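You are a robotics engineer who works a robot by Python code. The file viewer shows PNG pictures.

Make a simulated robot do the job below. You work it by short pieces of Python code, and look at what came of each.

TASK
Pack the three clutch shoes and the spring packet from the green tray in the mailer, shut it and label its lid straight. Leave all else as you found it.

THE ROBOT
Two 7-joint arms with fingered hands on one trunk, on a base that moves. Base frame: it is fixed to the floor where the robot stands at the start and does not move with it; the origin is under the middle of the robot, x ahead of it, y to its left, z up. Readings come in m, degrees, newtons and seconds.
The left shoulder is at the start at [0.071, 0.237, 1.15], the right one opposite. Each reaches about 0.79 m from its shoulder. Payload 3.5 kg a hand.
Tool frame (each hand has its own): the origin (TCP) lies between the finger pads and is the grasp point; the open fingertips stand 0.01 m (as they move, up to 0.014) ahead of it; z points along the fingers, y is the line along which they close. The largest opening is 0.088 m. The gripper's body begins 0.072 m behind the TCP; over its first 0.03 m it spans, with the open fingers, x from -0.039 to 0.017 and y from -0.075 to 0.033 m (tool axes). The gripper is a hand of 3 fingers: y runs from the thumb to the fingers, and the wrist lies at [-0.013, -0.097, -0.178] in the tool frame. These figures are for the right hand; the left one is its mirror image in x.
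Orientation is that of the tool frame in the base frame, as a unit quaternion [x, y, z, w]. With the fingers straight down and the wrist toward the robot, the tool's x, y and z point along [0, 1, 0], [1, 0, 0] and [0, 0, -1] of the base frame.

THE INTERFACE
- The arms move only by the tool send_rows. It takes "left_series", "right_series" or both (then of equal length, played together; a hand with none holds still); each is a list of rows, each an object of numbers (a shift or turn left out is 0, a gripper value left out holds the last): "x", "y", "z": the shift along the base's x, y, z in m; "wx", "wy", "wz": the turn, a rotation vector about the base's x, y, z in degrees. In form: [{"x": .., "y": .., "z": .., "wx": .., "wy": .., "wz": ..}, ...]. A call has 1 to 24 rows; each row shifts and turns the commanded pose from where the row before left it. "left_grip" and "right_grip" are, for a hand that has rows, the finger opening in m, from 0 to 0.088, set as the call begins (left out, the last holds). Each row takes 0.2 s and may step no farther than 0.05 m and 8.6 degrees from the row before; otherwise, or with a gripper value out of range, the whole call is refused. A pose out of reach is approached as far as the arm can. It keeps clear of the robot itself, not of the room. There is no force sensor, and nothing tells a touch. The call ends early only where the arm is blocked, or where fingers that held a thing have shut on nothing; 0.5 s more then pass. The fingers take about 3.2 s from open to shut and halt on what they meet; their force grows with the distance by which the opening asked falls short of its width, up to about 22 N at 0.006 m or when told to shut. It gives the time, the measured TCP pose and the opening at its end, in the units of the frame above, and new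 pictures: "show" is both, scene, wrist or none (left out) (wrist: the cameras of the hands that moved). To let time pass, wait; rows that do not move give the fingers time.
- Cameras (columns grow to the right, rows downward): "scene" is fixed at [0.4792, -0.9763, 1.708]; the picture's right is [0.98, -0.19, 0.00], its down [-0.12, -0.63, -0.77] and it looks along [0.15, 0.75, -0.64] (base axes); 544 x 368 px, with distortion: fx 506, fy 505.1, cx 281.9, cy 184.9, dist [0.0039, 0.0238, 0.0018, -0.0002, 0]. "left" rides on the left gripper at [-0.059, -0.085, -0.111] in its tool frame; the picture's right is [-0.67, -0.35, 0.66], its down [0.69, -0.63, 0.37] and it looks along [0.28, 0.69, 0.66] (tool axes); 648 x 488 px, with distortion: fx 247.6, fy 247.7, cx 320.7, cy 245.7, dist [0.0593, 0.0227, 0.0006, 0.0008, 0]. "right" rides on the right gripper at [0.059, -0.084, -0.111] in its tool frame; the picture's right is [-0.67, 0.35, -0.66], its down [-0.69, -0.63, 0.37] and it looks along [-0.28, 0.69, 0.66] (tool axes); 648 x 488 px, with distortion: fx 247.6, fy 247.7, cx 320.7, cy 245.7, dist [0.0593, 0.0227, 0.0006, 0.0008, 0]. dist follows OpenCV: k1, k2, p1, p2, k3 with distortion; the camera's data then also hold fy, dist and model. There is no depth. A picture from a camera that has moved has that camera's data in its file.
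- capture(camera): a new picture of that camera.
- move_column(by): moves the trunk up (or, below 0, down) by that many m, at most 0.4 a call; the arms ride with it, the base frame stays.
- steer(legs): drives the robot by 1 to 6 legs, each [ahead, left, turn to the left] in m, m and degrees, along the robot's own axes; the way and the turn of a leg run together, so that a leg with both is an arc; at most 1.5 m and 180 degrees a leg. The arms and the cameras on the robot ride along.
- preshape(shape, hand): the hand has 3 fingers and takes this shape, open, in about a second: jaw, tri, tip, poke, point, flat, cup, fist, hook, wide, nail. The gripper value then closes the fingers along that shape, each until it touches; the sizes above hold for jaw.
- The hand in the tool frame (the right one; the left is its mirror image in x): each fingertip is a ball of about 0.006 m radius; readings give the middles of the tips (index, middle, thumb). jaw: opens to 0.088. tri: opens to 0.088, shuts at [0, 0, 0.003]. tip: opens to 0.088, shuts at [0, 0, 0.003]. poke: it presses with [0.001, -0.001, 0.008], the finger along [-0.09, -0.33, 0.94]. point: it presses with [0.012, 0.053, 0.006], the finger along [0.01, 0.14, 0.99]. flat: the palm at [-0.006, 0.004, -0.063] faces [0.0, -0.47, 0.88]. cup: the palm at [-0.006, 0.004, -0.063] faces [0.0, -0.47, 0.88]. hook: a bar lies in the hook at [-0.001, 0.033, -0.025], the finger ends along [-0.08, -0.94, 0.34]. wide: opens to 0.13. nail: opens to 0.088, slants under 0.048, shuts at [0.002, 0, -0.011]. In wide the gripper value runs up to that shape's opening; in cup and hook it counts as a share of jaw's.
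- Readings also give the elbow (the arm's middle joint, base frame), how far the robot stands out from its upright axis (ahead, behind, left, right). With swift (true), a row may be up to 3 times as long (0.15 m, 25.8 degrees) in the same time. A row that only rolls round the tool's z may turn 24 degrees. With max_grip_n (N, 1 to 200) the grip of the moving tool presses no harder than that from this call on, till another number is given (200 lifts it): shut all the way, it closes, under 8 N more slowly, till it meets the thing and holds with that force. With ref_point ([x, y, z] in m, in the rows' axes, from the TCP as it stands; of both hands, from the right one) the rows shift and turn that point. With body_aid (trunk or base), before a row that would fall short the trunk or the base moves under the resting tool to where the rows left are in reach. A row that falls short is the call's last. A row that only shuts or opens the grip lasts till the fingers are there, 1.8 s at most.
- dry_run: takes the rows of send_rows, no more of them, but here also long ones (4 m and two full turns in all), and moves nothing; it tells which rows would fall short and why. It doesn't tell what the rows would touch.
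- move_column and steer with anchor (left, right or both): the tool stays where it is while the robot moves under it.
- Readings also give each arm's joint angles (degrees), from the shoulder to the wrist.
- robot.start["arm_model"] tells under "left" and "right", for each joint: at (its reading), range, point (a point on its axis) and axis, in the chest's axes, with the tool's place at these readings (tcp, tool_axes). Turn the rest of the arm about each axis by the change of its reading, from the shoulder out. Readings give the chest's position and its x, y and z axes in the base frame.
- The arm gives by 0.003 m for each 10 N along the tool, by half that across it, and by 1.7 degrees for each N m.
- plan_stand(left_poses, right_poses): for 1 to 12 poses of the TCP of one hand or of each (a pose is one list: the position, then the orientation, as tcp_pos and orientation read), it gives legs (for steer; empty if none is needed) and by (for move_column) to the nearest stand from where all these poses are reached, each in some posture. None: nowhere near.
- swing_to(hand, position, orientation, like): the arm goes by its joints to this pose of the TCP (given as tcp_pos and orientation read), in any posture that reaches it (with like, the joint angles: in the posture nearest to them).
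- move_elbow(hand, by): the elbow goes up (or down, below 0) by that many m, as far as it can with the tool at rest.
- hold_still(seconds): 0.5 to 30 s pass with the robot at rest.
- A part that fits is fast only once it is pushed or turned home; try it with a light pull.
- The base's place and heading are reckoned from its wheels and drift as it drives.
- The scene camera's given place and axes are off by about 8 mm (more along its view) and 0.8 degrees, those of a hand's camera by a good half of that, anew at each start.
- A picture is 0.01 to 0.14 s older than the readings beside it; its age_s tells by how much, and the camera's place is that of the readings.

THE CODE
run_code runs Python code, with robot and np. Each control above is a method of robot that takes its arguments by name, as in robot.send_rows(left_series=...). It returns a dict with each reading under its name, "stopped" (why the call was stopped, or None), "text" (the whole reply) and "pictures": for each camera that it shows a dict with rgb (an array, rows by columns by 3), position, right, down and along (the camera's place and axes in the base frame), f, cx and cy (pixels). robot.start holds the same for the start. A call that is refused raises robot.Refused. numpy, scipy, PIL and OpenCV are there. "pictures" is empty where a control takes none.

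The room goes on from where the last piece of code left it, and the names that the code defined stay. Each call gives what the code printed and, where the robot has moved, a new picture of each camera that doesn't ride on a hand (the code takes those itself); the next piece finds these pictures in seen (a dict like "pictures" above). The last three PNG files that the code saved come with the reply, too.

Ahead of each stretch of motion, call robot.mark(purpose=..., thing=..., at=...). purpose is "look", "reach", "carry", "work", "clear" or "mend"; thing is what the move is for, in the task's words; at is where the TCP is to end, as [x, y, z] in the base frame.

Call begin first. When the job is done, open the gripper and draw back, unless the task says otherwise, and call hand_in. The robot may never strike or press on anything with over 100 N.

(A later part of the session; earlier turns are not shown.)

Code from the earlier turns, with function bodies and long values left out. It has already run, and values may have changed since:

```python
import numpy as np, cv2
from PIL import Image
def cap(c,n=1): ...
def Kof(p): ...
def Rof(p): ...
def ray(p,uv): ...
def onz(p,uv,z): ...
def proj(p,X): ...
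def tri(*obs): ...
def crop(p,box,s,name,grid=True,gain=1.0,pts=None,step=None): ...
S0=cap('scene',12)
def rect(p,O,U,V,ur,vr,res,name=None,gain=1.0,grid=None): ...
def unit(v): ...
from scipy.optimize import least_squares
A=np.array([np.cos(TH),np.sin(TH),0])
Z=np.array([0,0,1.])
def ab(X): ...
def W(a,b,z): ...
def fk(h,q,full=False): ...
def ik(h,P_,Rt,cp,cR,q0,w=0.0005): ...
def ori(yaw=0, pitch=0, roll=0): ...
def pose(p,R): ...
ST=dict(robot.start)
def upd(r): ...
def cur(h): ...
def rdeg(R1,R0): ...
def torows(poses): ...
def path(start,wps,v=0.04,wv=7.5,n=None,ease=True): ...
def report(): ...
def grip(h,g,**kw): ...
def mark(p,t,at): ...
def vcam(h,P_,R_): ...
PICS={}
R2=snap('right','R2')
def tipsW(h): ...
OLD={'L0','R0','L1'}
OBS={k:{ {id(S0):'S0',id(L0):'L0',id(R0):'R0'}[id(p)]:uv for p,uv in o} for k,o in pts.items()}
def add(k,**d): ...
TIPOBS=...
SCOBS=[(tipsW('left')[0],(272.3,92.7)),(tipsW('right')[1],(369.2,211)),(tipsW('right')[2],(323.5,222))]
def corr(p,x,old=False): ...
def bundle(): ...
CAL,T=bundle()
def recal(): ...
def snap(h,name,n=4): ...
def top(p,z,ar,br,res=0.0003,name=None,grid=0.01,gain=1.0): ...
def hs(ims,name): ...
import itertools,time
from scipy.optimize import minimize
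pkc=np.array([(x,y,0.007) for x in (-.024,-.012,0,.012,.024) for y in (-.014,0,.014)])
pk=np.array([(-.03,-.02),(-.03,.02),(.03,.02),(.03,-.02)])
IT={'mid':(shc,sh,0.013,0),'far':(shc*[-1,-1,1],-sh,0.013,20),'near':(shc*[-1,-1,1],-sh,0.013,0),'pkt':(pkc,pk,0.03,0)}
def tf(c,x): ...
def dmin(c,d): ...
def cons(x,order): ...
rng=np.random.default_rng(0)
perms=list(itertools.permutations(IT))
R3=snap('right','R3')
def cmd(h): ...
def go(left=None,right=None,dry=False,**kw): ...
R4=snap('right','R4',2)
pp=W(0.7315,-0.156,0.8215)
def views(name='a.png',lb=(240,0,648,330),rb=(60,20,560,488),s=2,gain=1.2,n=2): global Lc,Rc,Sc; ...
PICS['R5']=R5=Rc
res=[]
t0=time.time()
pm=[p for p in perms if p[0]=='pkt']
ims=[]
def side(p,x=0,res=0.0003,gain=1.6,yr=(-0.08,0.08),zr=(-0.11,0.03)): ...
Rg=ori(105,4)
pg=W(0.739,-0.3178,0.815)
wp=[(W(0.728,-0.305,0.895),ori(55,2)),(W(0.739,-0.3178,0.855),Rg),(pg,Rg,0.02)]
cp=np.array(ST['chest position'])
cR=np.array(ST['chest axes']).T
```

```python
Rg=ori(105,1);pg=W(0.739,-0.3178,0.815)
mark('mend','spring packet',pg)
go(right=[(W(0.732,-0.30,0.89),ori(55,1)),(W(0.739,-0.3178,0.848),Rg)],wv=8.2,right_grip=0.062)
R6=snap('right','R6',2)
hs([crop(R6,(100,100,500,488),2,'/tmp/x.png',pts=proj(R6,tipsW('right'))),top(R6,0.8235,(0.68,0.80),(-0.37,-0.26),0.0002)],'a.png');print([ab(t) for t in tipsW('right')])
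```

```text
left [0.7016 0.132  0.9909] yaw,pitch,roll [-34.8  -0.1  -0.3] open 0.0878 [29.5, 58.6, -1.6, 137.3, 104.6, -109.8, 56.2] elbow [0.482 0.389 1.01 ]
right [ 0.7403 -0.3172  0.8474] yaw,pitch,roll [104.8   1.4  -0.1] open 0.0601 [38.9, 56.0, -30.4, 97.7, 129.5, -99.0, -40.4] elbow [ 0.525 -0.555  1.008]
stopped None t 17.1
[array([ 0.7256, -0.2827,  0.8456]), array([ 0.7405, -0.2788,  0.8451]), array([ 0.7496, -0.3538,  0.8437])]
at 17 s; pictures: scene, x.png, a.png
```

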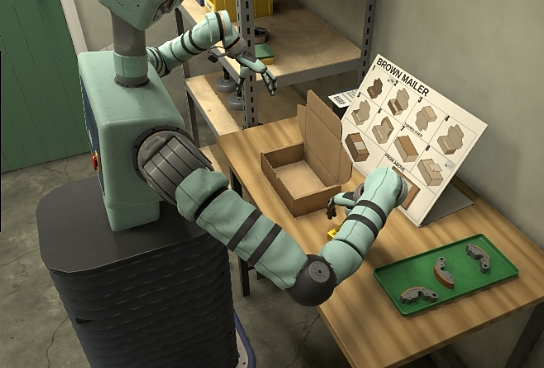

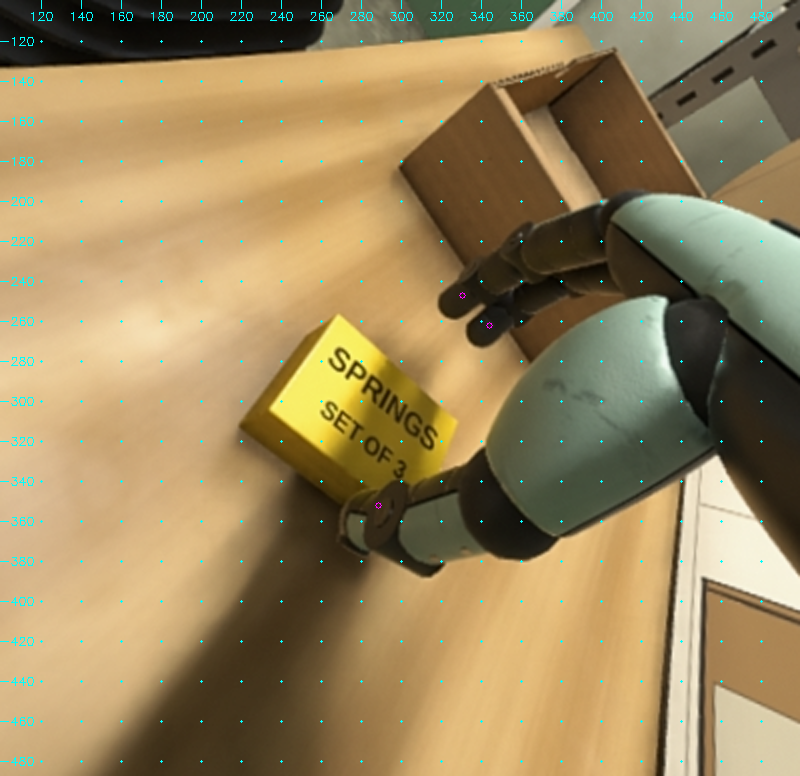

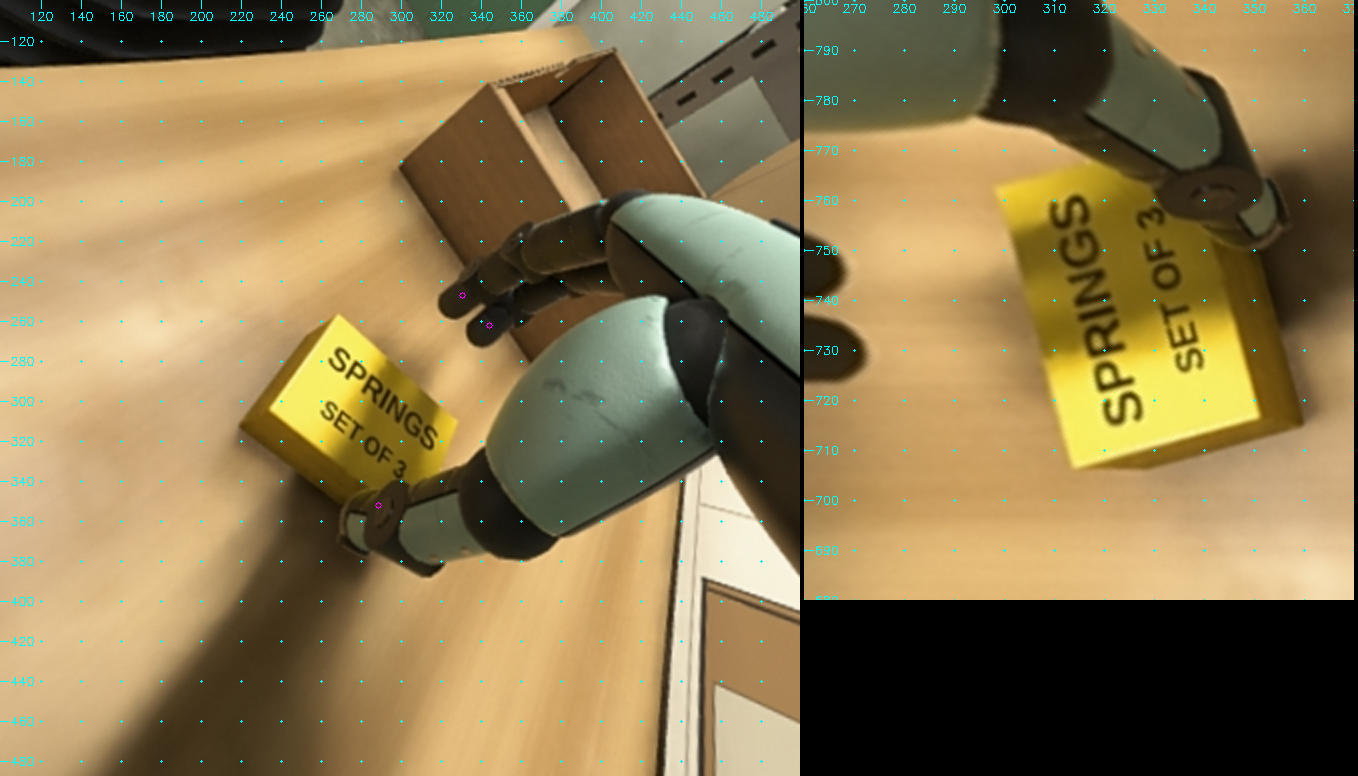

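```python
PICS['S5']=Sc;PICS['L5']=Lc
hs([crop(R6,(210,110,420,340),4,'/tmp/x.png',gain=1.2),crop(R5,(80,190,330,420),4,'/tmp/x.png',gain=1.2)],'a.png')
hs([crop(R3,(210,110,340,350),4,'/tmp/x.png',gain=1.2),crop(R4,(240,220,370,350),4,'/tmp/x.png',gain=1.2),crop(Sc,(325,212,365,252),12,'/tmp/x.png')],'b.png')
hs([crop(R5,(380,0,648,240),4,'/tmp/x.png'),crop(R6,(420,330,648,488),3,'/tmp/x.png')],'c.png')
```

```text
at 17 s; pictures: b.png, x.png, c.png
```

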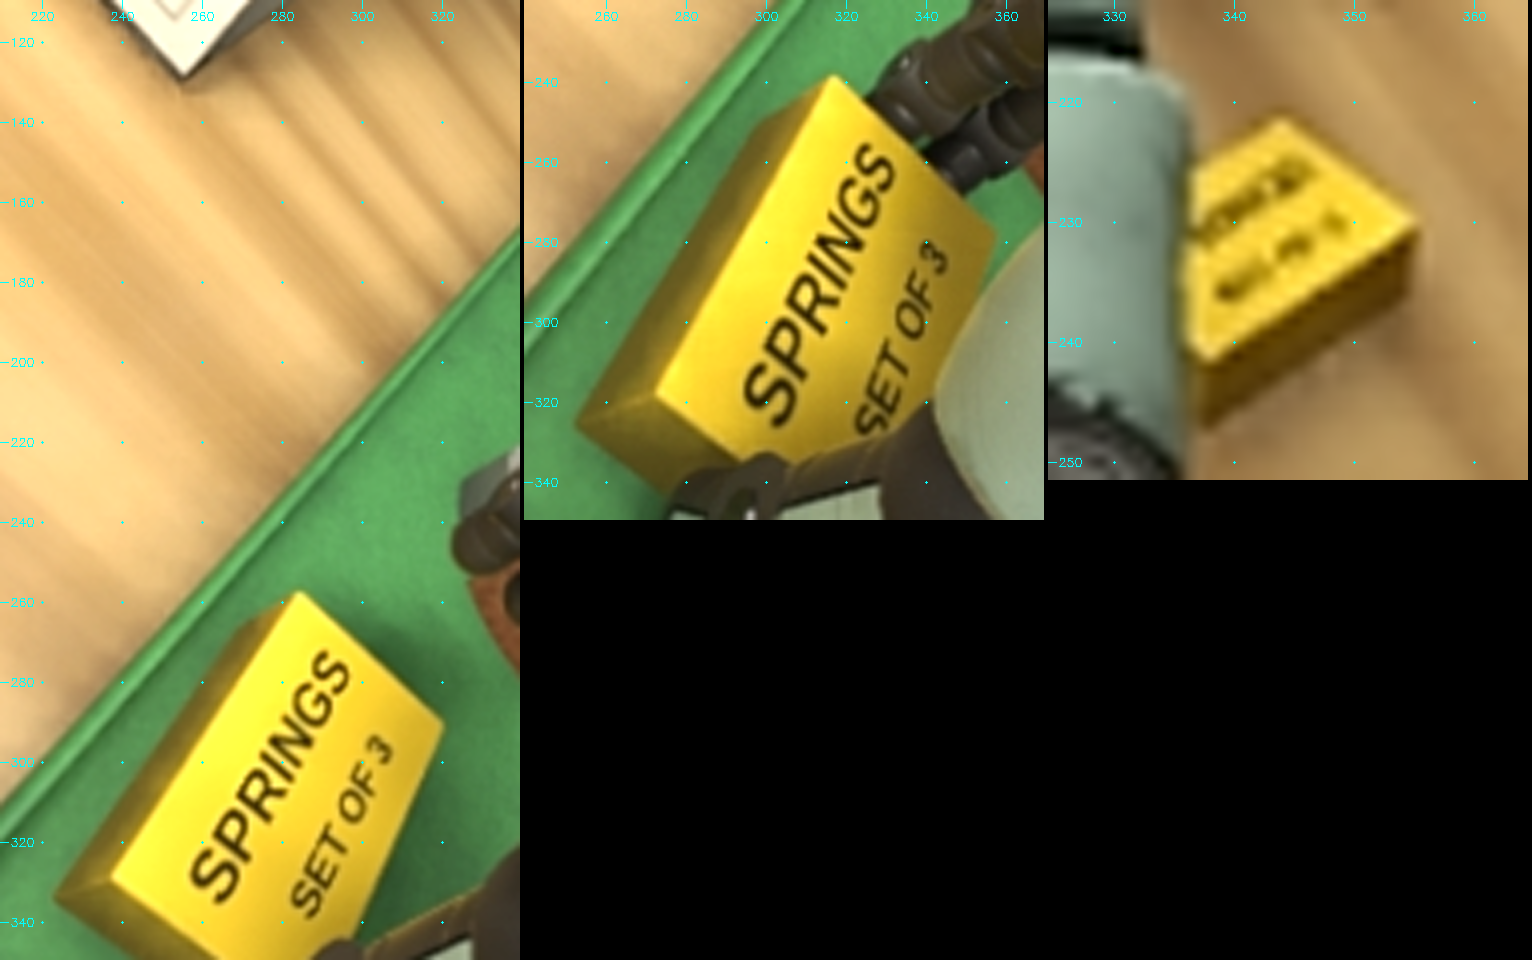

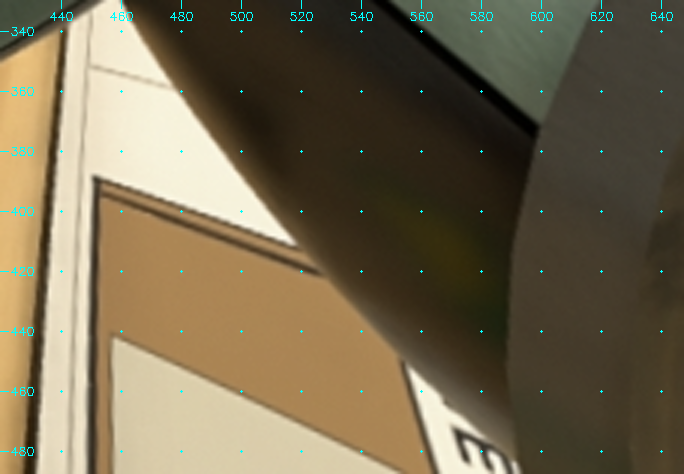

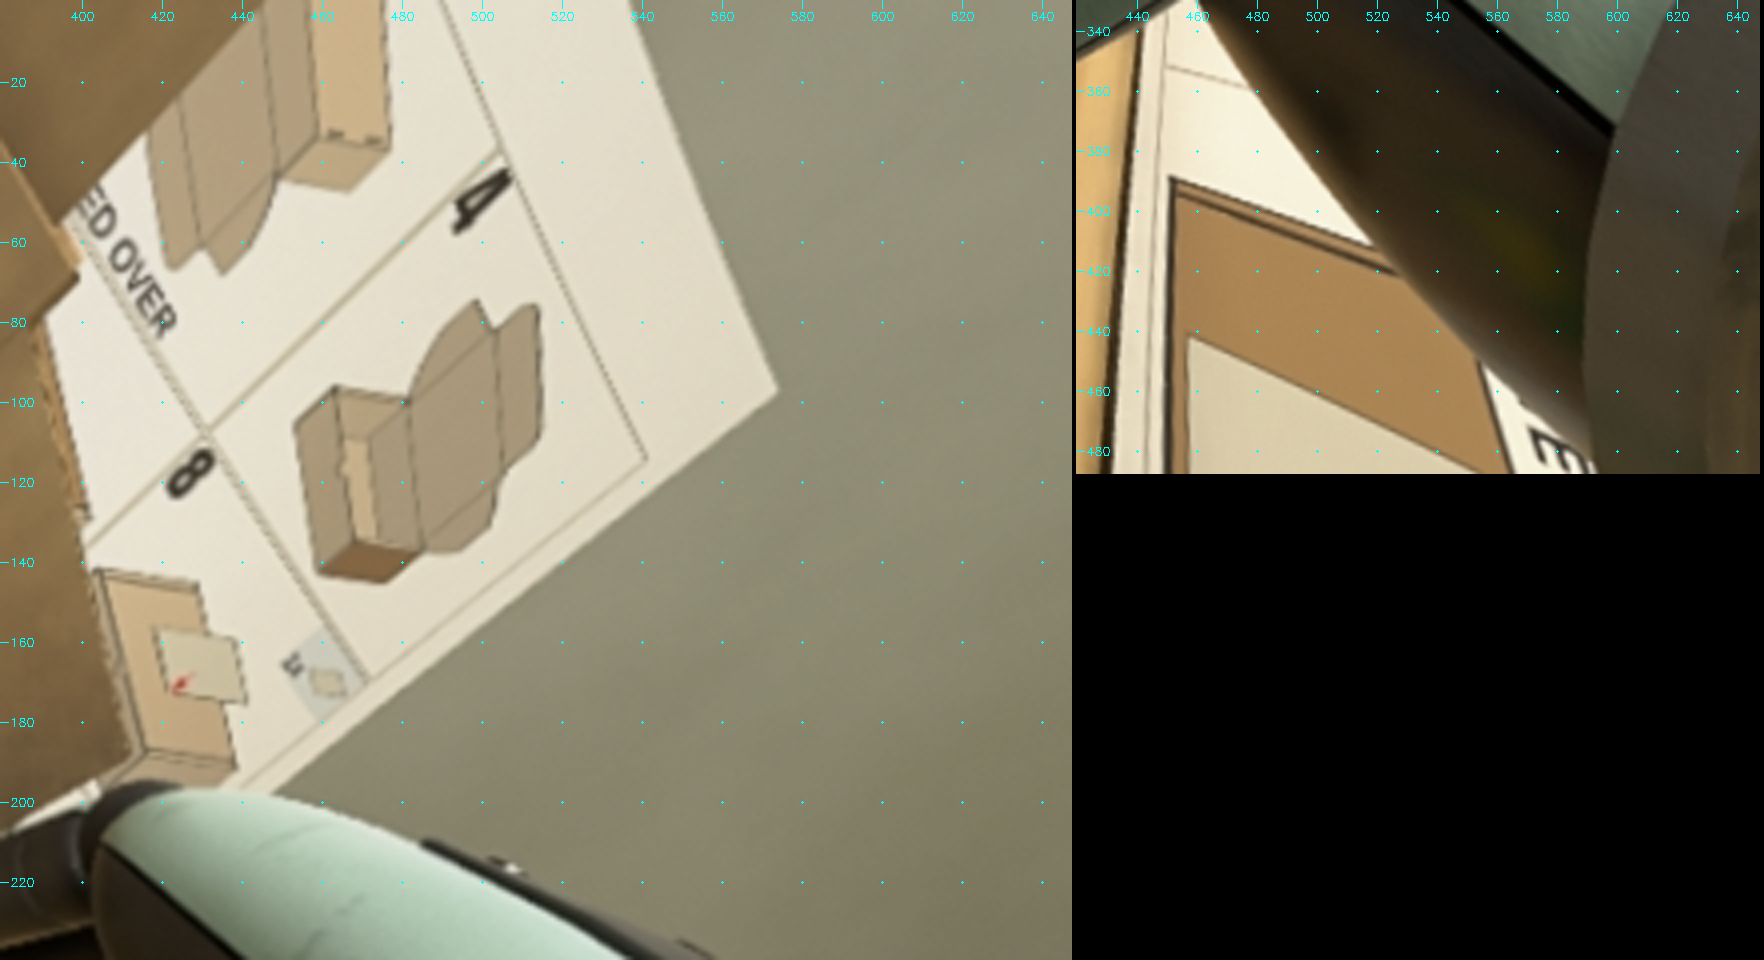

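View /workdir/runs/start0/a.png

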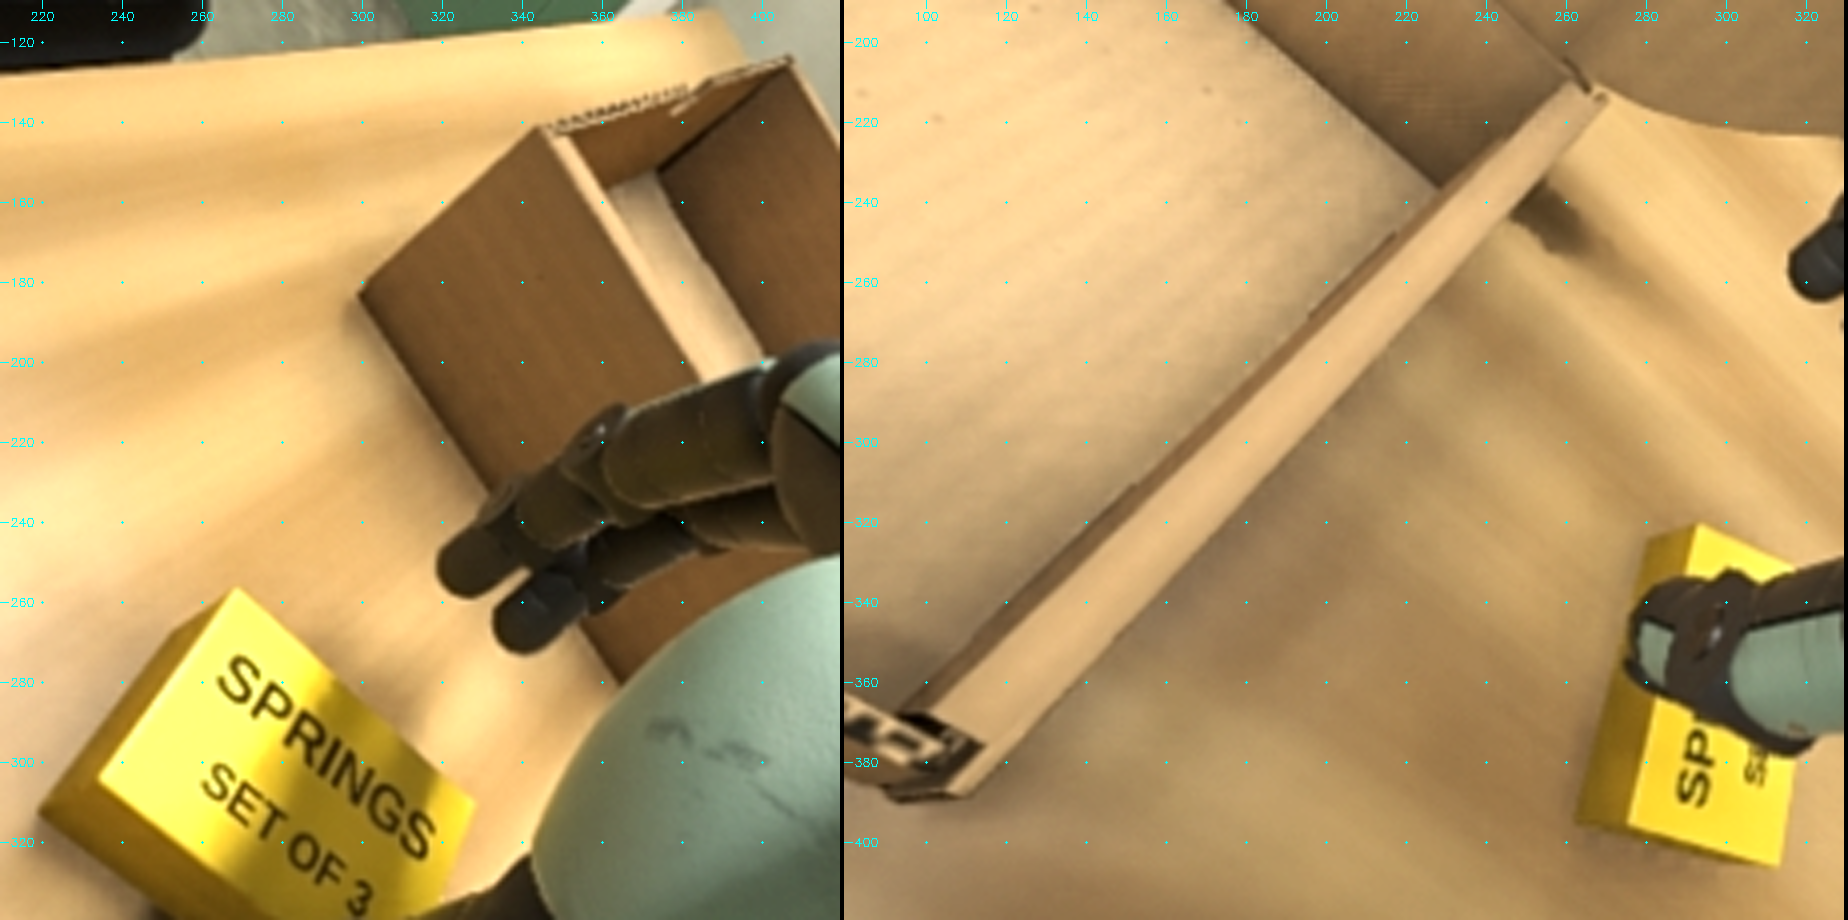

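```python
import io
_crop=crop
def cr(p,box,s,**kw):
    class F(io.BytesIO): name='x.png'
    sv=Image.Image.save;Image.Image.save=lambda *a,**k:None
    try: return _crop(p,box,s,None,**kw)
    finally: Image.Image.save=sv
def views(name='a.png',lb=(240,0,648,330),rb=(60,20,560,488),s=2,gain=1.2,n=2):
    global Lc,Rc,Sc
    Lc=snap('left','Lc',n);Rc=snap('right','Rc',n);Sc=snap('scene','Sc',4)
    hs([cr(Lc,lb,s,gain=gain,step=40),cr(Rc,rb,s,gain=gain,step=40)],name)
add('box FR bottom',R6=(298.8,183));add('box FR top',R6=(344,140.7));add('box FL top',R6=(407.5,123.3))
add('box BR top',R5=(270.5,214));add('sign TR',R5=(574.3,97.3));add('red',R5=(424.3,171));add('dust R tip',R5=(412,188));add('pic BL',R6=(451,388))
add('sign BR',R3=(255,129));add('pkt far left',R3=(284,257));add('pkt far right',R3=(320.7,290.5));add('pkt near left',R3=(236.7,328.7))
add('p2 far left',R5=(293.2,320),R6=(328.3,310.5),S5=(343.9,221.3),L5=(478,19))
add('p2 near left',R5=(275,395.7),R6=(268.7,256));add('p2 near right',R5=(313.3,406),R6=(233.7,304),S5=(337.6,241.8))
add('p2 near right b',R6=(219,312.3),S5=(337.5,247.5));add('p2 near left b',R6=(252,267.5),R5=(262,394.7))
def bundle():
    keys=[k for k in OBS if len(OBS[k])>1];names=sorted({n for k in keys for n in OBS[k]});hn=[n for n in names if n[0]!='S'];m=21+6*len(hn)
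    X0=np.concatenate([tri(*[(PICS[n],uv) for n,uv in OBS[k].items()])[0] for k in keys])
    idx={n:([j for j,k in enumerate(keys) if n in OBS[k]],np.array([OBS[k][n] for k in keys if n in OBS[k]])) for n in names}
    def f(x,show=False):
        r=[];X=x[m:].reshape(-1,3)
        for n in names:
            y=x[:21].copy()
            if n in hn:
                i=0 if n[0]=='L' else 6;y[i:i+6]+=x[21+6*hn.index(n):27+6*hn.index(n)]
            e=proj(corr(PICS[n],y,n in OLD),X[idx[n][0]])-idx[n][1];r.append(e.ravel()/0.6)
            if show: print(n,np.linalg.norm(e,axis=1).round(1),(y-x[:21])[:12].reshape(2,6).sum(0))
        for n,i,uv,w in TIPOBS:
            P_,R_=PICS[n]['tcp'];r.append(0.35*w*(proj(corr(PICS[n],x),P_+R_@PICS[n]['tips'][i])[0]-uv))
            if show: print(n,i,r[-1]/w/.35)
        for X_,uv in SCOBS:
            r.append(proj(corr(S0,x),X_)[0]-uv)
            if show: print(r[-1])
        r.append(x[:m]/np.array([.003]*3+[.006]*3+[.003]*3+[.006]*3+[.006,.006,.012]+[.012]*3+[.004,.004,.006]+([.0008]*3+[.002]*3)*len(hn)))
        return np.concatenate(r)
    s=least_squares(f,np.r_[CAL,np.zeros(m-21),X0],loss='soft_l1',f_scale=1.5,x_scale=0.003)
    f(s.x,True);print(s.x[:21]);return s.x[:21],{k:s.x[m+3*j:m+3+3*j] for j,k in enumerate(keys)}
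CAL,T=bundle();recal()
for k in T: print(k,ab(T[k]))
```

```text
L0 [0.5 0.6 0.2 0.3 0.4 0.5 0.  0.1 0.4 0.4 0.3 0.5 0.4 0.5 0.2 0.1 0.2 0.5] [-0.0004 -0.0001 -0.0006 -0.0026  0.0002  0.0013]
L1 [0.2 0.2 0.3 0.4 0.4 0.5 0.2 0.5] [-0.0001 -0.0001  0.      0.0007  0.0005 -0.0001]
L2 [0.3 0.2 0.2 0.3 0.1 0.1 0. ] [-0.0001 -0.0002  0.0005  0.0002  0.0001  0.0009]
L5 [0.7] [ 0.0005  0.0008  0.0003  0.003  -0.0007 -0.0023]
R0 [0.4 0.5 0.3 0.1 0.2 0.7 1.  0.4 0.7 0.1 0.1 0.4 0.1] [ 0.0001  0.      0.0001 -0.0005  0.0003  0.    ]
R2 [0.  0.  0.1 0.4 0.3 0.3 0.3 0.3 0.1 0.  0.4 0.  0.2 0.  0.1 0.  0.1 0.1
 0.1 0.1] [-0.0002  0.0002  0.0001  0.0003 -0.0001 -0.0002]
R3 [0.3 0.1 0.3 0.3] [-0.0001  0.0001 -0.0001  0.0006 -0.0004 -0.0005]
R5 [0.2 0.1 0.2 0.2 0.5 0.3 0.2 0.1] [ 0.0002  0.0002 -0.0001  0.0005 -0.0005  0.    ]
R6 [0.3 0.3 0.5 0.1 0.3 0.3 0.  0.  0.1] [ 0.0004 -0.0007  0.0002 -0.0005  0.0001  0.0007]
S0 [0.2 0.4 0.6 0.3 0.7 0.1 0.6 0.  0.2 0.5 0.5 0.2 0.5 0.2 0.1 0.3 0.2 0.6
 0.2 0.1 0.4 0.2 0.1 0.1 0.2 0.  0.1 0.1 0.1 0.1 0.3 0. ] [0. 0. 0. 0. 0. 0.]
S5 [0.2 0.6 0. ] [0. 0. 0. 0. 0. 0.]
L2 0 [ 1.0179 -2.0187]
L2 1 [ 1.738  -2.1382]
L2 2 [-2.8115 -0.8037]
R2 0 [-2.4714 -0.273 ]
R2 1 [-2.2278 -0.0067]
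R2 2 [-0.9877  1.1318]
[-0.5349  0.6439]
[-0.6166 -0.5676]
[-1.0256 -0.7026]
[ 0.0019 -0.0015  0.0035  0.0063 -0.0016  0.0003 -0.0004 -0.0025  0.0048
  0.0031 -0.0002  0.0002  0.002  -0.0034 -0.0028  0.0054 -0.0036 -0.0061
  0.0001 -0.0036  0.0045]
box FR bottom [ 0.6652 -0.209   0.8016]
box FR top [ 0.6637 -0.2077  0.8643]
box FL top [0.6642 0.0099 0.8647]
box FL bottom [0.6644 0.0104 0.8024]
box BR top [ 0.8007 -0.2084  0.8632]
box BR bottom [ 0.8008 -0.2081  0.8003]
box BL top [0.7996 0.0105 0.8648]
box BL in bottom [0.7949 0.0013 0.8037]
lid R top [ 0.7962 -0.1942  0.9947]
dust R tip [ 0.7984 -0.2499  0.9684]
notch [ 0.6632 -0.0982  0.8556]
sign TL [1.0522 0.0576 1.066 ]
sign BR [ 0.9335 -0.3724  0.8039]
pkt far left [ 0.8278 -0.4636  0.825 ]
pkt near left [ 0.7676 -0.4651  0.8255]
pkt near right [ 0.7677 -0.5053  0.8265]
pkt far right [ 0.8286 -0.5035  0.8259]
table FL [0.6014 0.2446 0.7847]
pic BR [ 0.9351 -0.3174  0.8148]
pic TR [ 0.9696 -0.3151  0.8729]
pic BL [ 0.9269 -0.2083  0.8153]
red [ 0.9979 -0.3139  0.9243]
sign TR [ 1.0824 -0.3614  1.0655]
pic TL [ 0.9611 -0.2049  0.873 ]
hole mid [ 0.9062 -0.4954  0.8241]
hole near [ 0.8272 -0.5714  0.8246]
pin near [ 0.8147 -0.5618  0.8234]
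pin2 near [ 0.7758 -0.555   0.8232]
pin mid [ 0.8969 -0.509   0.8234]
pin2 mid [ 0.8926 -0.548   0.8231]
dust L tip [0.7979 0.052  0.9685]
box BR in bottom [ 0.7961 -0.1999  0.805 ]
label near right [0.9738 0.1117 0.874 ]
p2 far left [ 0.7644 -0.2935  0.8219]
p2 near left [ 0.7067 -0.309   0.8214]
p2 near right [ 0.7174 -0.3474  0.8214]
p2 near right b [ 0.7179 -0.3462  0.7988]
p2 near left b [ 0.7072 -0.3098  0.7996]
at 17 s; pictures: none, as the robot has not moved
```

```python
pg=W(0.7405,-0.3203,0.8125)
go(right=[(pg,Rg,0.02)],quiet=True)
grip('right',0.0,max_grip_n=16);report()
R7=snap('right','R7',2)
pp=W(0.733,-0.152,0.8165)
mark('carry','spring packet',pp)
go(right=[(W(0.740,-0.316,0.85),ori(103,1),0.02)]);print(ST['right_fingertips'])
R8=snap('right','R8',2)
hs([cr(p,(210,190,440,400),3,gain=1.3) for p in (R7,R8)],'a.png')
```

```text
opening 0.0337 [[0.0054, 0.0217, 0.0027], [-0.0085, 0.0237, 0.003], [0.0007, -0.0246, 0.002]] None
left [0.7015 0.1318 0.991 ] yaw,pitch,roll [-34.8  -0.1  -0.3] open 0.0878 [29.5, 58.6, -1.6, 137.3, 104.6, -109.8, 56.2] elbow [0.482 0.389 1.01 ]
right [ 0.7399 -0.3209  0.8135] yaw,pitch,roll [104.7   1.3  -0.1] open 0.0337 [36.5, 53.1, -30.9, 94.1, 125.6, -97.5, -44.8] elbow [ 0.52  -0.549  0.989]
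stopped None t 19.8
left [0.7014 0.1319 0.9909] yaw,pitch,roll [-34.8  -0.1  -0.3] open 0.0878 [29.5, 58.6, -1.6, 137.3, 104.6, -109.8, 56.2] elbow [0.482 0.389 1.01 ]
right [ 0.7413 -0.3169  0.8499] yaw,pitch,roll [102.9   1.   -0.2] open 0.0322 [38.7, 56.6, -30.4, 98.8, 128.3, -97.2, -38.9] elbow [ 0.524 -0.558  1.014]
stopped None t 20.9
[[0.0054, 0.0217, 0.0027], [-0.0085, 0.0237, 0.003], [0.0, -0.0242, 0.0028]]
at 21 s; pictures: scene, a.png
```

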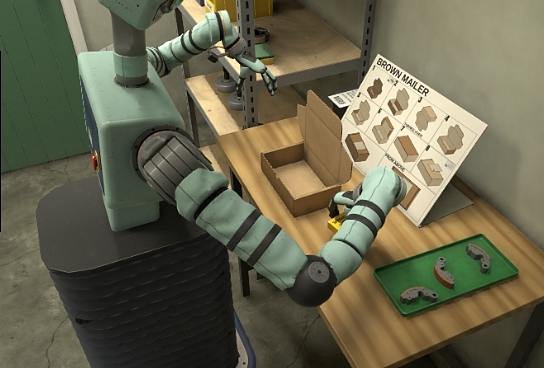

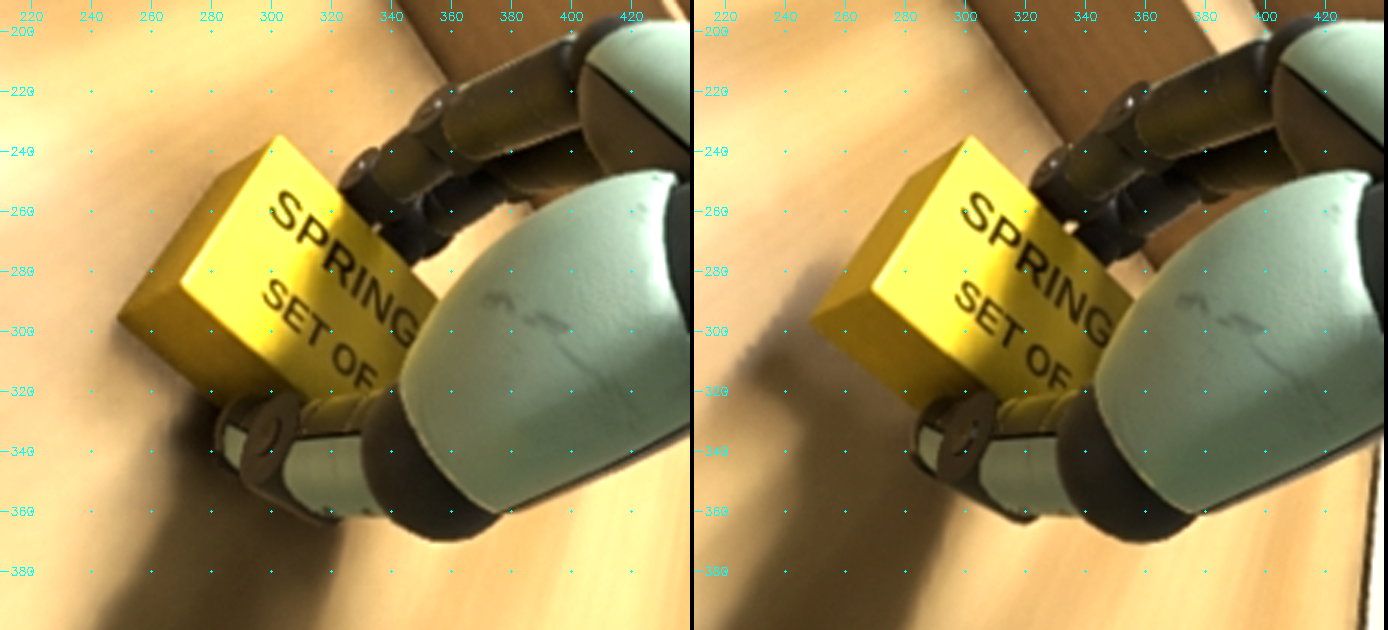

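```python
Rp=ori(88,-3);pp=W(0.733,-0.152,0.8185)
wp=[(W(0.737,-0.285,0.895),ori(99,0),0.035),(W(0.733,-0.19,0.902),ori(91,-2)),(W(0.733,-0.149,0.875),Rp,0.03),(pp,Rp,0.02)]
go(right=wp,dry=True)
go(right=wp);views();print(ST['right_fingertips'])
```

```text
10 rows; every row is in reach
right fingertips at the last pose, as now bent (base frame): [[0.739, 0.037, 0.815], [0.753, 0.041, 0.814], [0.753, -0.007, 0.817]]
left [0.6997 0.1321 0.9908] yaw,pitch,roll [-34.8  -0.1  -0.3] open 0.0878 [29.5, 58.7, -1.6, 137.3, 104.7, -109.8, 56.2] elbow [0.482 0.389 1.01 ]
right [ 0.7339 -0.1514  0.8198] yaw,pitch,roll [87.8 -3.   0.1] open 0.0322 [46.9, 38.3, -45.3, 104.1, 95.4, -83.2, -6.4] elbow [ 0.573 -0.474  0.968]
stopped None t 23.3
[[0.0054, 0.0217, 0.0027], [-0.0085, 0.0237, 0.003], [0.0, -0.0242, 0.0028]]
at 23 s; pictures: scene, a.png
```

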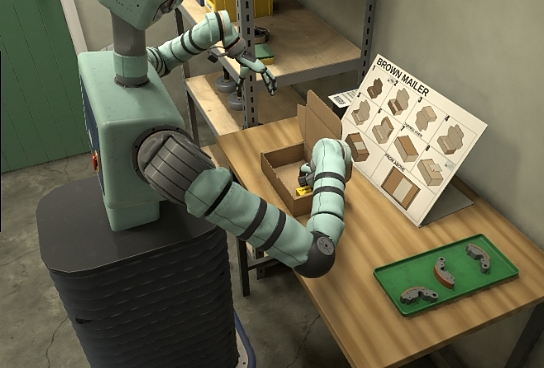

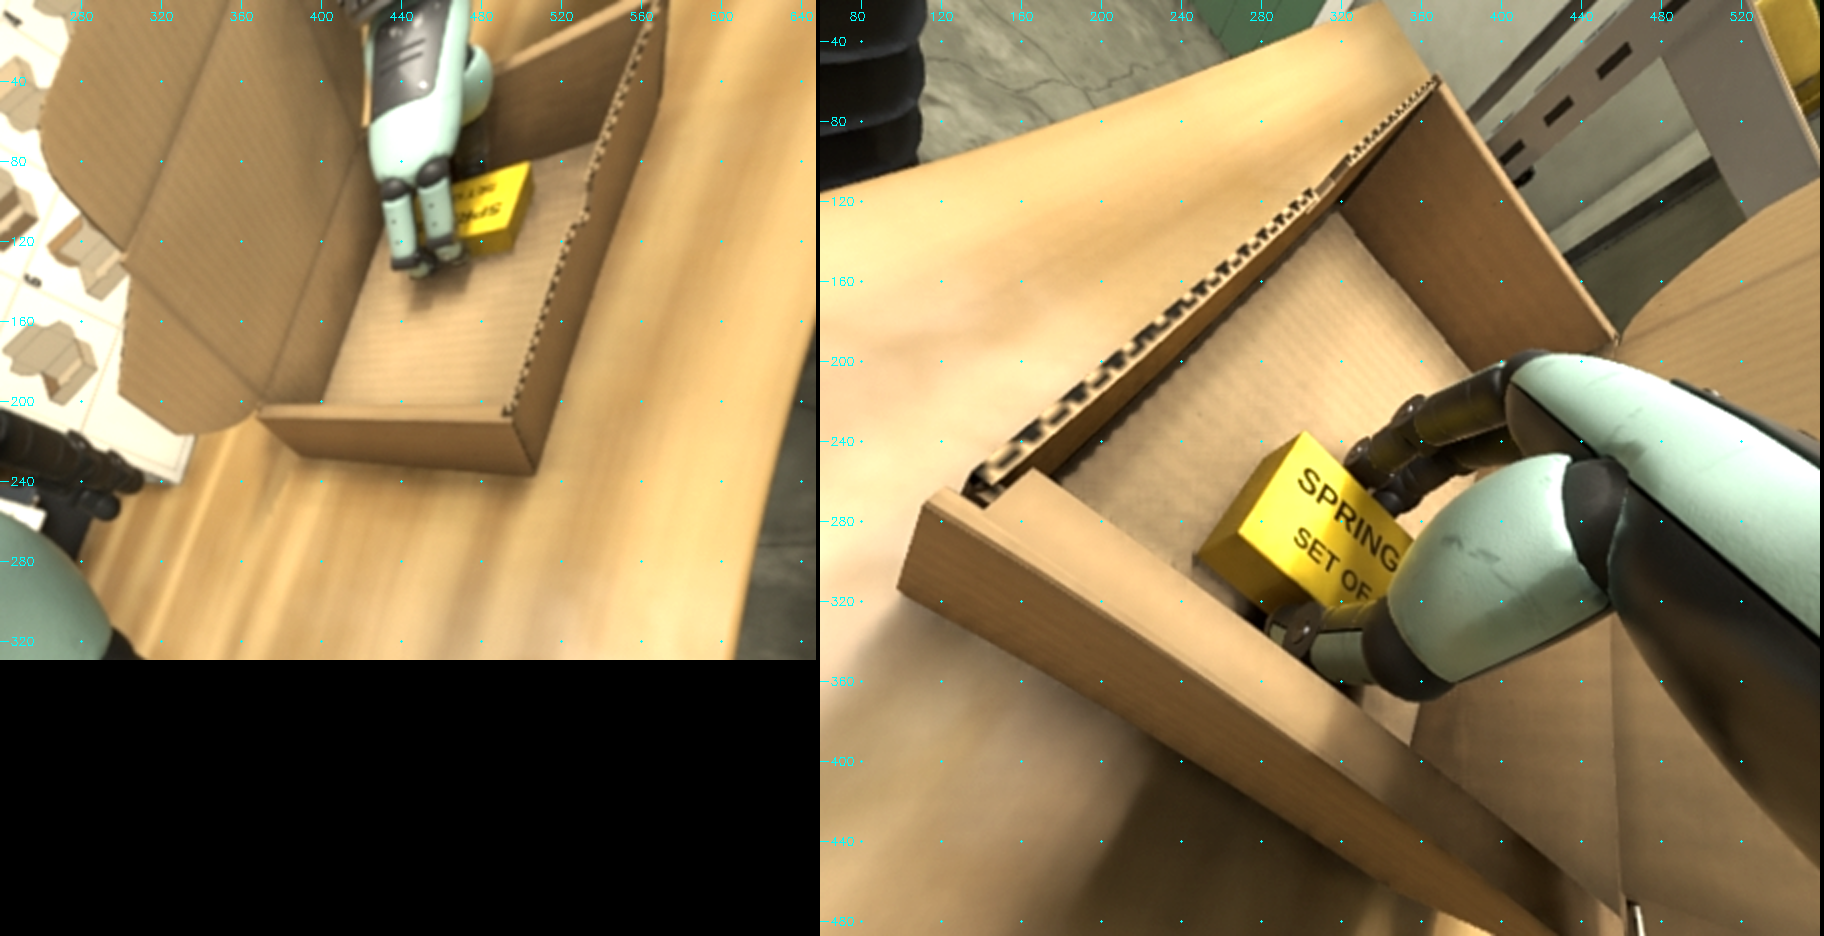

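```python
PICS['R9']=R9=Rc;PICS['L9']=L9=Lc
P_,R_=cur('right')
for n,a_,b_ in [('idx PIP side',(466,123),(354.5,225)),('idx DIP side',(473,129),(328.5,246)),('idx MCP',(457,84),(410,201))]:
    X,e=tri((Lc,a_),(Rc,b_));print(n,R_.T@(X-P_),e)
hs([cr(Lc,(400,0,520,160),5,gain=1.2),top(Rc,0.825,(0.66,0.80),(-0.21,0.01),0.0003,grid=0.02)],'a.png')
def layout(fixed,todo,T_=25,lo=0,hi=95):
    res=[];t0=time.time();pm=list(itertools.permutations(todo));n=len(todo)
    xf=np.array([[a_,b_,np.radians(y)/30] for k,a_,b_,y in fixed]).ravel();of=tuple(f[0] for f in fixed)
    nf=len(cons(np.r_[xf,0],of))
    while time.time()-t0<T_:
        o=of+pm[rng.integers(len(pm))]
        x0=np.r_[np.c_[rng.uniform(.71,.76,n),rng.uniform(-.16,-.04,n),np.radians(rng.uniform(lo,hi,n))/30].ravel(),0.015]
        c=lambda x:cons(np.r_[xf,x],o)[nf:]
        s=minimize(lambda x:-x[-1],x0,constraints=dict(type='ineq',fun=c),bounds=[(.68,.78),(-.19,-.01),(np.radians(lo)/30,np.radians(hi)/30)]*n+[(0,.05)],method='SLSQP',options=dict(maxiter=60))
        if c(s.x).min()>-0.03 and not any(r[1]==o and abs(r[0]-s.x[-1])<3e-4 for r in res): res.append((s.x[-1],o,np.r_[xf,s.x]))
    res.sort(key=lambda r:-r[0]);ims=[]
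    for m,o,x in res[:5]:
        print(round(m,4),[(k,x[3*i:3*i+2].round(4),round(np.degrees(x[3*i+2]*30))) for i,k in enumerate(o)])
        im=np.full((256,400,3),200,np.uint8)
        for i,k in enumerate(o):
            q=tf(IT[k][1],x[3*i:3*i+3]);cv2.fillPoly(im,[np.c_[-q[:,1]*2000,(0.793-q[:,0])*2000].astype(np.int32)],(60*i,80,80))
        ims.append(im)
    hs(ims,'c.png')
IT['far']=IT['near']
layout([('pkt',0.732,-0.152,88)],['near','mid','far'])
hs([top(p,0.8235,(0.73,1.04),(-0.61,-0.44),0.00028) for p in (S0,R2)],'b.png')
```

```text
idx PIP side [ 0.0106  0.0386 -0.0237] [0.0018, 0.0018]
idx DIP side [ 0.0101  0.0317 -0.0025] [0.0025, 0.0025]
idx MCP [ 0.0108  0.0244 -0.0656] [0.0012, 0.0012]
0.0176 [('pkt', array([ 0.732, -0.152]), 88), ('near', array([ 0.7528, -0.1007]), 65), ('mid', array([ 0.707 , -0.0721]), 40), ('far', array([ 0.7525, -0.05  ]), 66)]
0.0164 [('pkt', array([ 0.732, -0.152]), 88), ('mid', array([ 0.7109, -0.1099]), 50), ('far', array([ 0.7528, -0.1007]), 65), ('near', array([ 0.7358, -0.0419]), 0)]
0.0161 [('pkt', array([ 0.732, -0.152]), 88), ('mid', array([ 0.7123, -0.0673]), 53), ('far', array([ 0.7507, -0.1024]), 61), ('near', array([ 0.7528, -0.0498]), 65)]
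0.014 [('pkt', array([ 0.732, -0.152]), 88), ('near', array([ 0.7528, -0.0828]), 65), ('mid', array([ 0.7242, -0.0526]), 78), ('far', array([ 0.7055, -0.0975]), 89)]
0.014 [('pkt', array([ 0.732, -0.152]), 88), ('far', array([ 0.7528, -0.0828]), 65), ('near', array([ 0.7055, -0.0975]), 89), ('mid', array([ 0.7242, -0.0526]), 78)]
at 23 s; pictures: a.png, b.png
```

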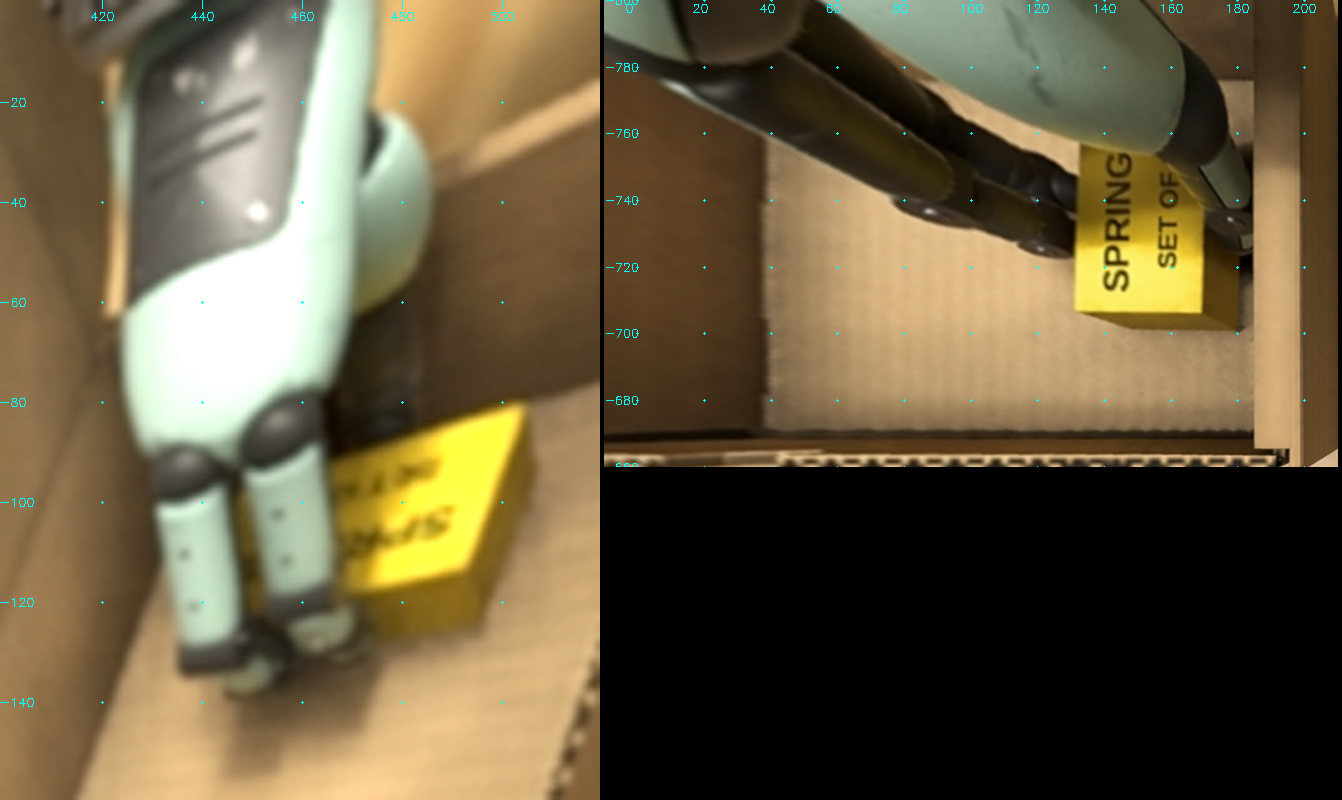

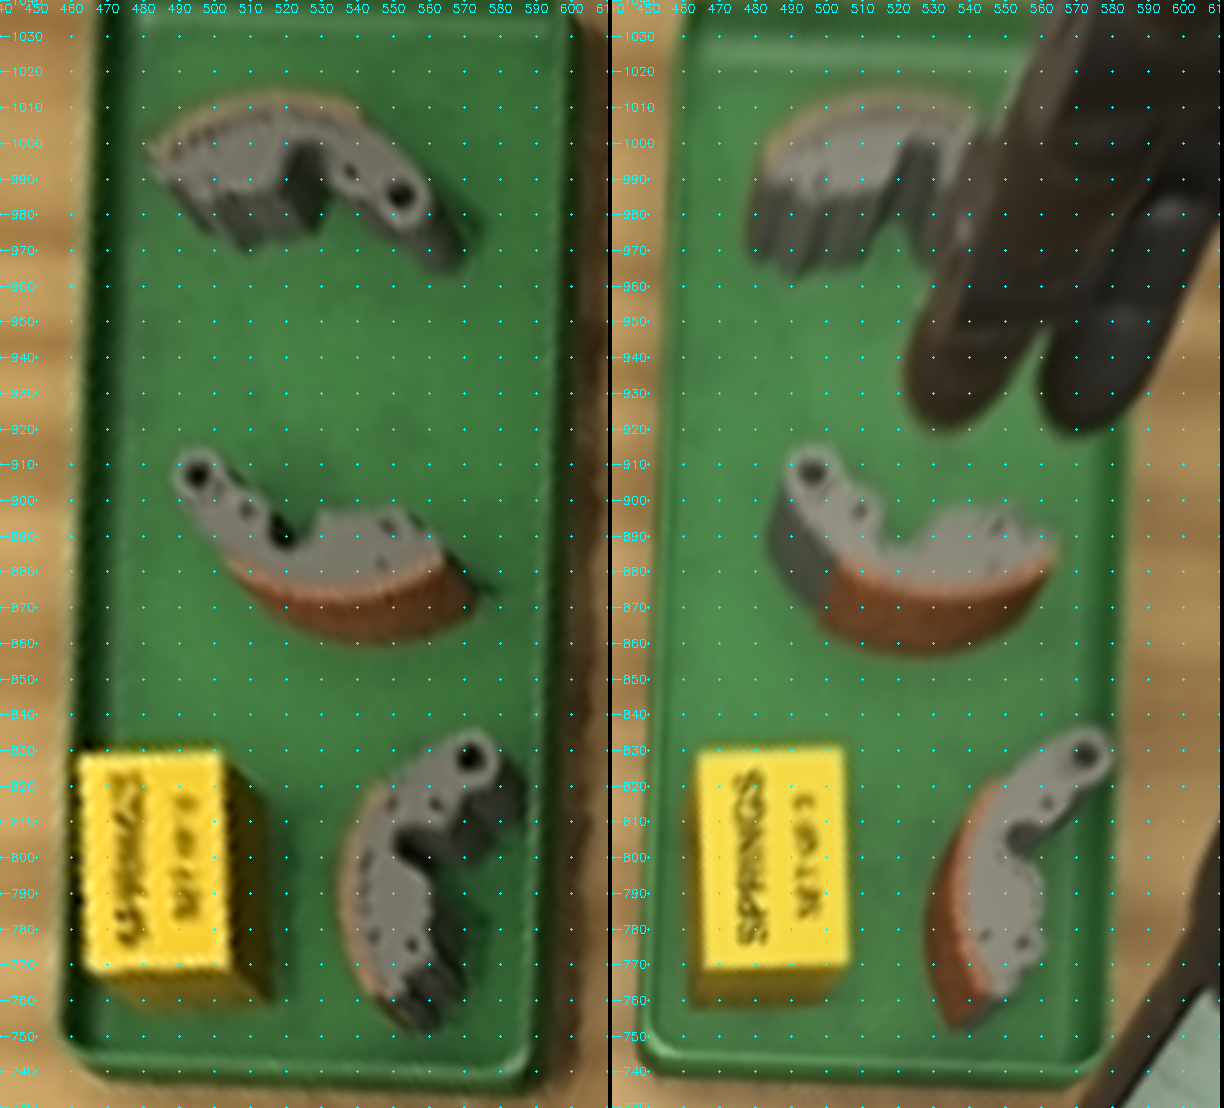

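```python
def cons(x,order):
    m=x[-1];out=[];pl=[]
    for i,k in enumerate(order):
        c,_,hw,pit=IT[k];xi=x[3*i:3*i+3];C=tf(c,xi)
        F=tf(np.array([(hw+.009,.005,.007),(hw+.009,-.009,.007),(hw+.016,.005,.007),(hw+.016,-.009,.007),(-hw-.010,0,.008)]),xi)
        e=0.036+0.6*(hw-.013)
        H=tf(np.array([(e,.006,.008),(e,-.012,.008),(-e+.005,0,.011)]),xi)
        out+=[0.0015-m-(C[:,1]+C[:,2]).max(),(C[:,1]-C[:,2]).min()+0.2-m,(C[:,0]-C[:,2]).min()-0.667-m,0.7935-(C[:,0]+C[:,2]).max(),
              0.7945-(H[:,0]+H[:,2]).max(),(H[:,0]-H[:,2]).min()-0.668,0.0005-(H[:,1]+H[:,2]).max(),(H[:,1]-H[:,2]).min()+0.199,
              0.79-(tf(np.array([(-0.097,-0.013,0.05)]),xi)[0,0]+0.05),0.762-xi[0]]
        for D in pl: out+=[dmin(C,D)-0.003,dmin(F,D)-0.001]
        pl.append(C)
    return np.array(out)*100
for f in [('pkt',0.735,-0.151,89),('pkt',0.721,-0.153,89)]:
    layout([f],['near','mid','far'],T_=28)
```

```text
0.0376 [('pkt', array([ 0.735, -0.151]), 89), ('mid', array([ 0.7217, -0.1038]), 24), ('far', array([ 0.758 , -0.0995]), 60), ('near', array([ 0.7566, -0.0515]), 64)]
0.0215 [('pkt', array([ 0.735, -0.151]), 89), ('far', array([ 0.7076, -0.0714]), 36), ('mid', array([ 0.7464, -0.0584]), 79), ('near', array([ 0.7564, -0.1026]), 56)]
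0.0209 [('pkt', array([ 0.735, -0.151]), 89), ('far', array([ 0.7094, -0.0801]), 12), ('mid', array([ 0.7525, -0.0853]), 60), ('near', array([ 0.7584, -0.0418]), 61)]
0.0193 [('pkt', array([ 0.735, -0.151]), 89), ('near', array([ 0.7558, -0.1002]), 66), ('far', array([ 0.7054, -0.0711]), 37), ('mid', array([ 0.7425, -0.0547]), 81)]
0.0184 [('pkt', array([ 0.735, -0.151]), 89), ('mid', array([ 0.7497, -0.0565]), 77), ('far', array([ 0.715 , -0.0822]), 1), ('near', array([ 0.7564, -0.1026]), 56)]
0.0319 [('pkt', array([ 0.721, -0.153]), 89), ('far', array([ 0.7535, -0.0449]), 70), ('mid', array([ 0.7128, -0.104 ]), 11), ('near', array([ 0.7516, -0.108 ]), 42)]
0.0238 [('pkt', array([ 0.721, -0.153]), 89), ('mid', array([ 0.7175, -0.1067]), 46), ('far', array([ 0.7584, -0.1035]), 61), ('near', array([ 0.7584, -0.0418]), 61)]
0.0202 [('pkt', array([ 0.721, -0.153]), 89), ('mid', array([ 0.7356, -0.0529]), 85), ('near', array([ 0.7565, -0.0861]), 56), ('far', array([ 0.7132, -0.1001]), 88)]
0.0197 [('pkt', array([ 0.721, -0.153]), 89), ('mid', array([ 0.7196, -0.0684]), 57), ('far', array([ 0.7572, -0.0424]), 63), ('near', array([ 0.7502, -0.1012]), 75)]
0.0184 [('pkt', array([ 0.721, -0.153]), 89), ('mid', array([ 0.7098, -0.1083]), 41), ('far', array([ 0.7584, -0.1035]), 61), ('near', array([ 0.7426, -0.0429]), 0)]
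at 23 s; pictures: none, as the robot has not moved
```

```python
Rg=ori(0,1);pg=W(0.8845,-0.5378,0.8160)
wp=[(W(0.731,-0.150,0.87),ori(86,-2),0.03),(W(0.722,-0.20,0.90),ori(72,0)),(W(0.745,-0.33,0.905),ori(48,0)),(W(0.87,-0.52,0.88),ori(8,1)),(W(0.8845,-0.5378,0.848),Rg,0.025)]
go(right=wp+[(pg,Rg)],dry=True)
mark('clear','spring packet',wp[0][0])
go(right=[(W(0.733,-0.152,0.8175),Rp)],quiet=True,right_grip=0.052);print(ST['right_opening'])
if ST['right_opening']<0.045: grip('right',0.052)
mark('reach','clutch shoe',pg)
go(right=wp,v=0.045,wv=8)
def check(name,ar,br,z=0.8235):
    p=snap('right',name,2);Lc=snap('left','Lc',2)
    hs([cr(p,(160,140,480,440),2,pts=proj(p,tipsW('right'))),top(p,z,ar,br,0.00025),cr(Lc,(380,0,580,240),2,gain=1.2)],'a.png');print([ab(t) for t in tipsW('right')])
check('R10',(0.82,0.95),(-0.6,-0.47))
```

```text
17 rows; every row is in reach
right fingertips at the last pose, as now bent (base frame): [[1.003, -0.315, 0.814], [1.007, -0.329, 0.814], [0.959, -0.33, 0.813]]
0.0524
left [0.7013 0.1315 0.99  ] yaw,pitch,roll [-34.8  -0.   -0.3] open 0.0878 [29.6, 58.7, -1.6, 137.3, 104.7, -109.8, 56.3] elbow [0.482 0.389 1.01 ]
right [ 0.8843 -0.5398  0.8478] yaw,pitch,roll [ 0.2  1.2 -0.2] open 0.0522 [33.2, 62.5, -19.7, 81.7, 74.6, -64.4, 31.2] elbow [ 0.498 -0.583  1.025]
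stopped None t 28.4
[array([ 0.9158, -0.534 ,  0.8447]), array([ 0.9168, -0.5492,  0.8457]), array([ 0.8511, -0.5401,  0.8445])]
at 28 s; pictures: scene, a.png
```

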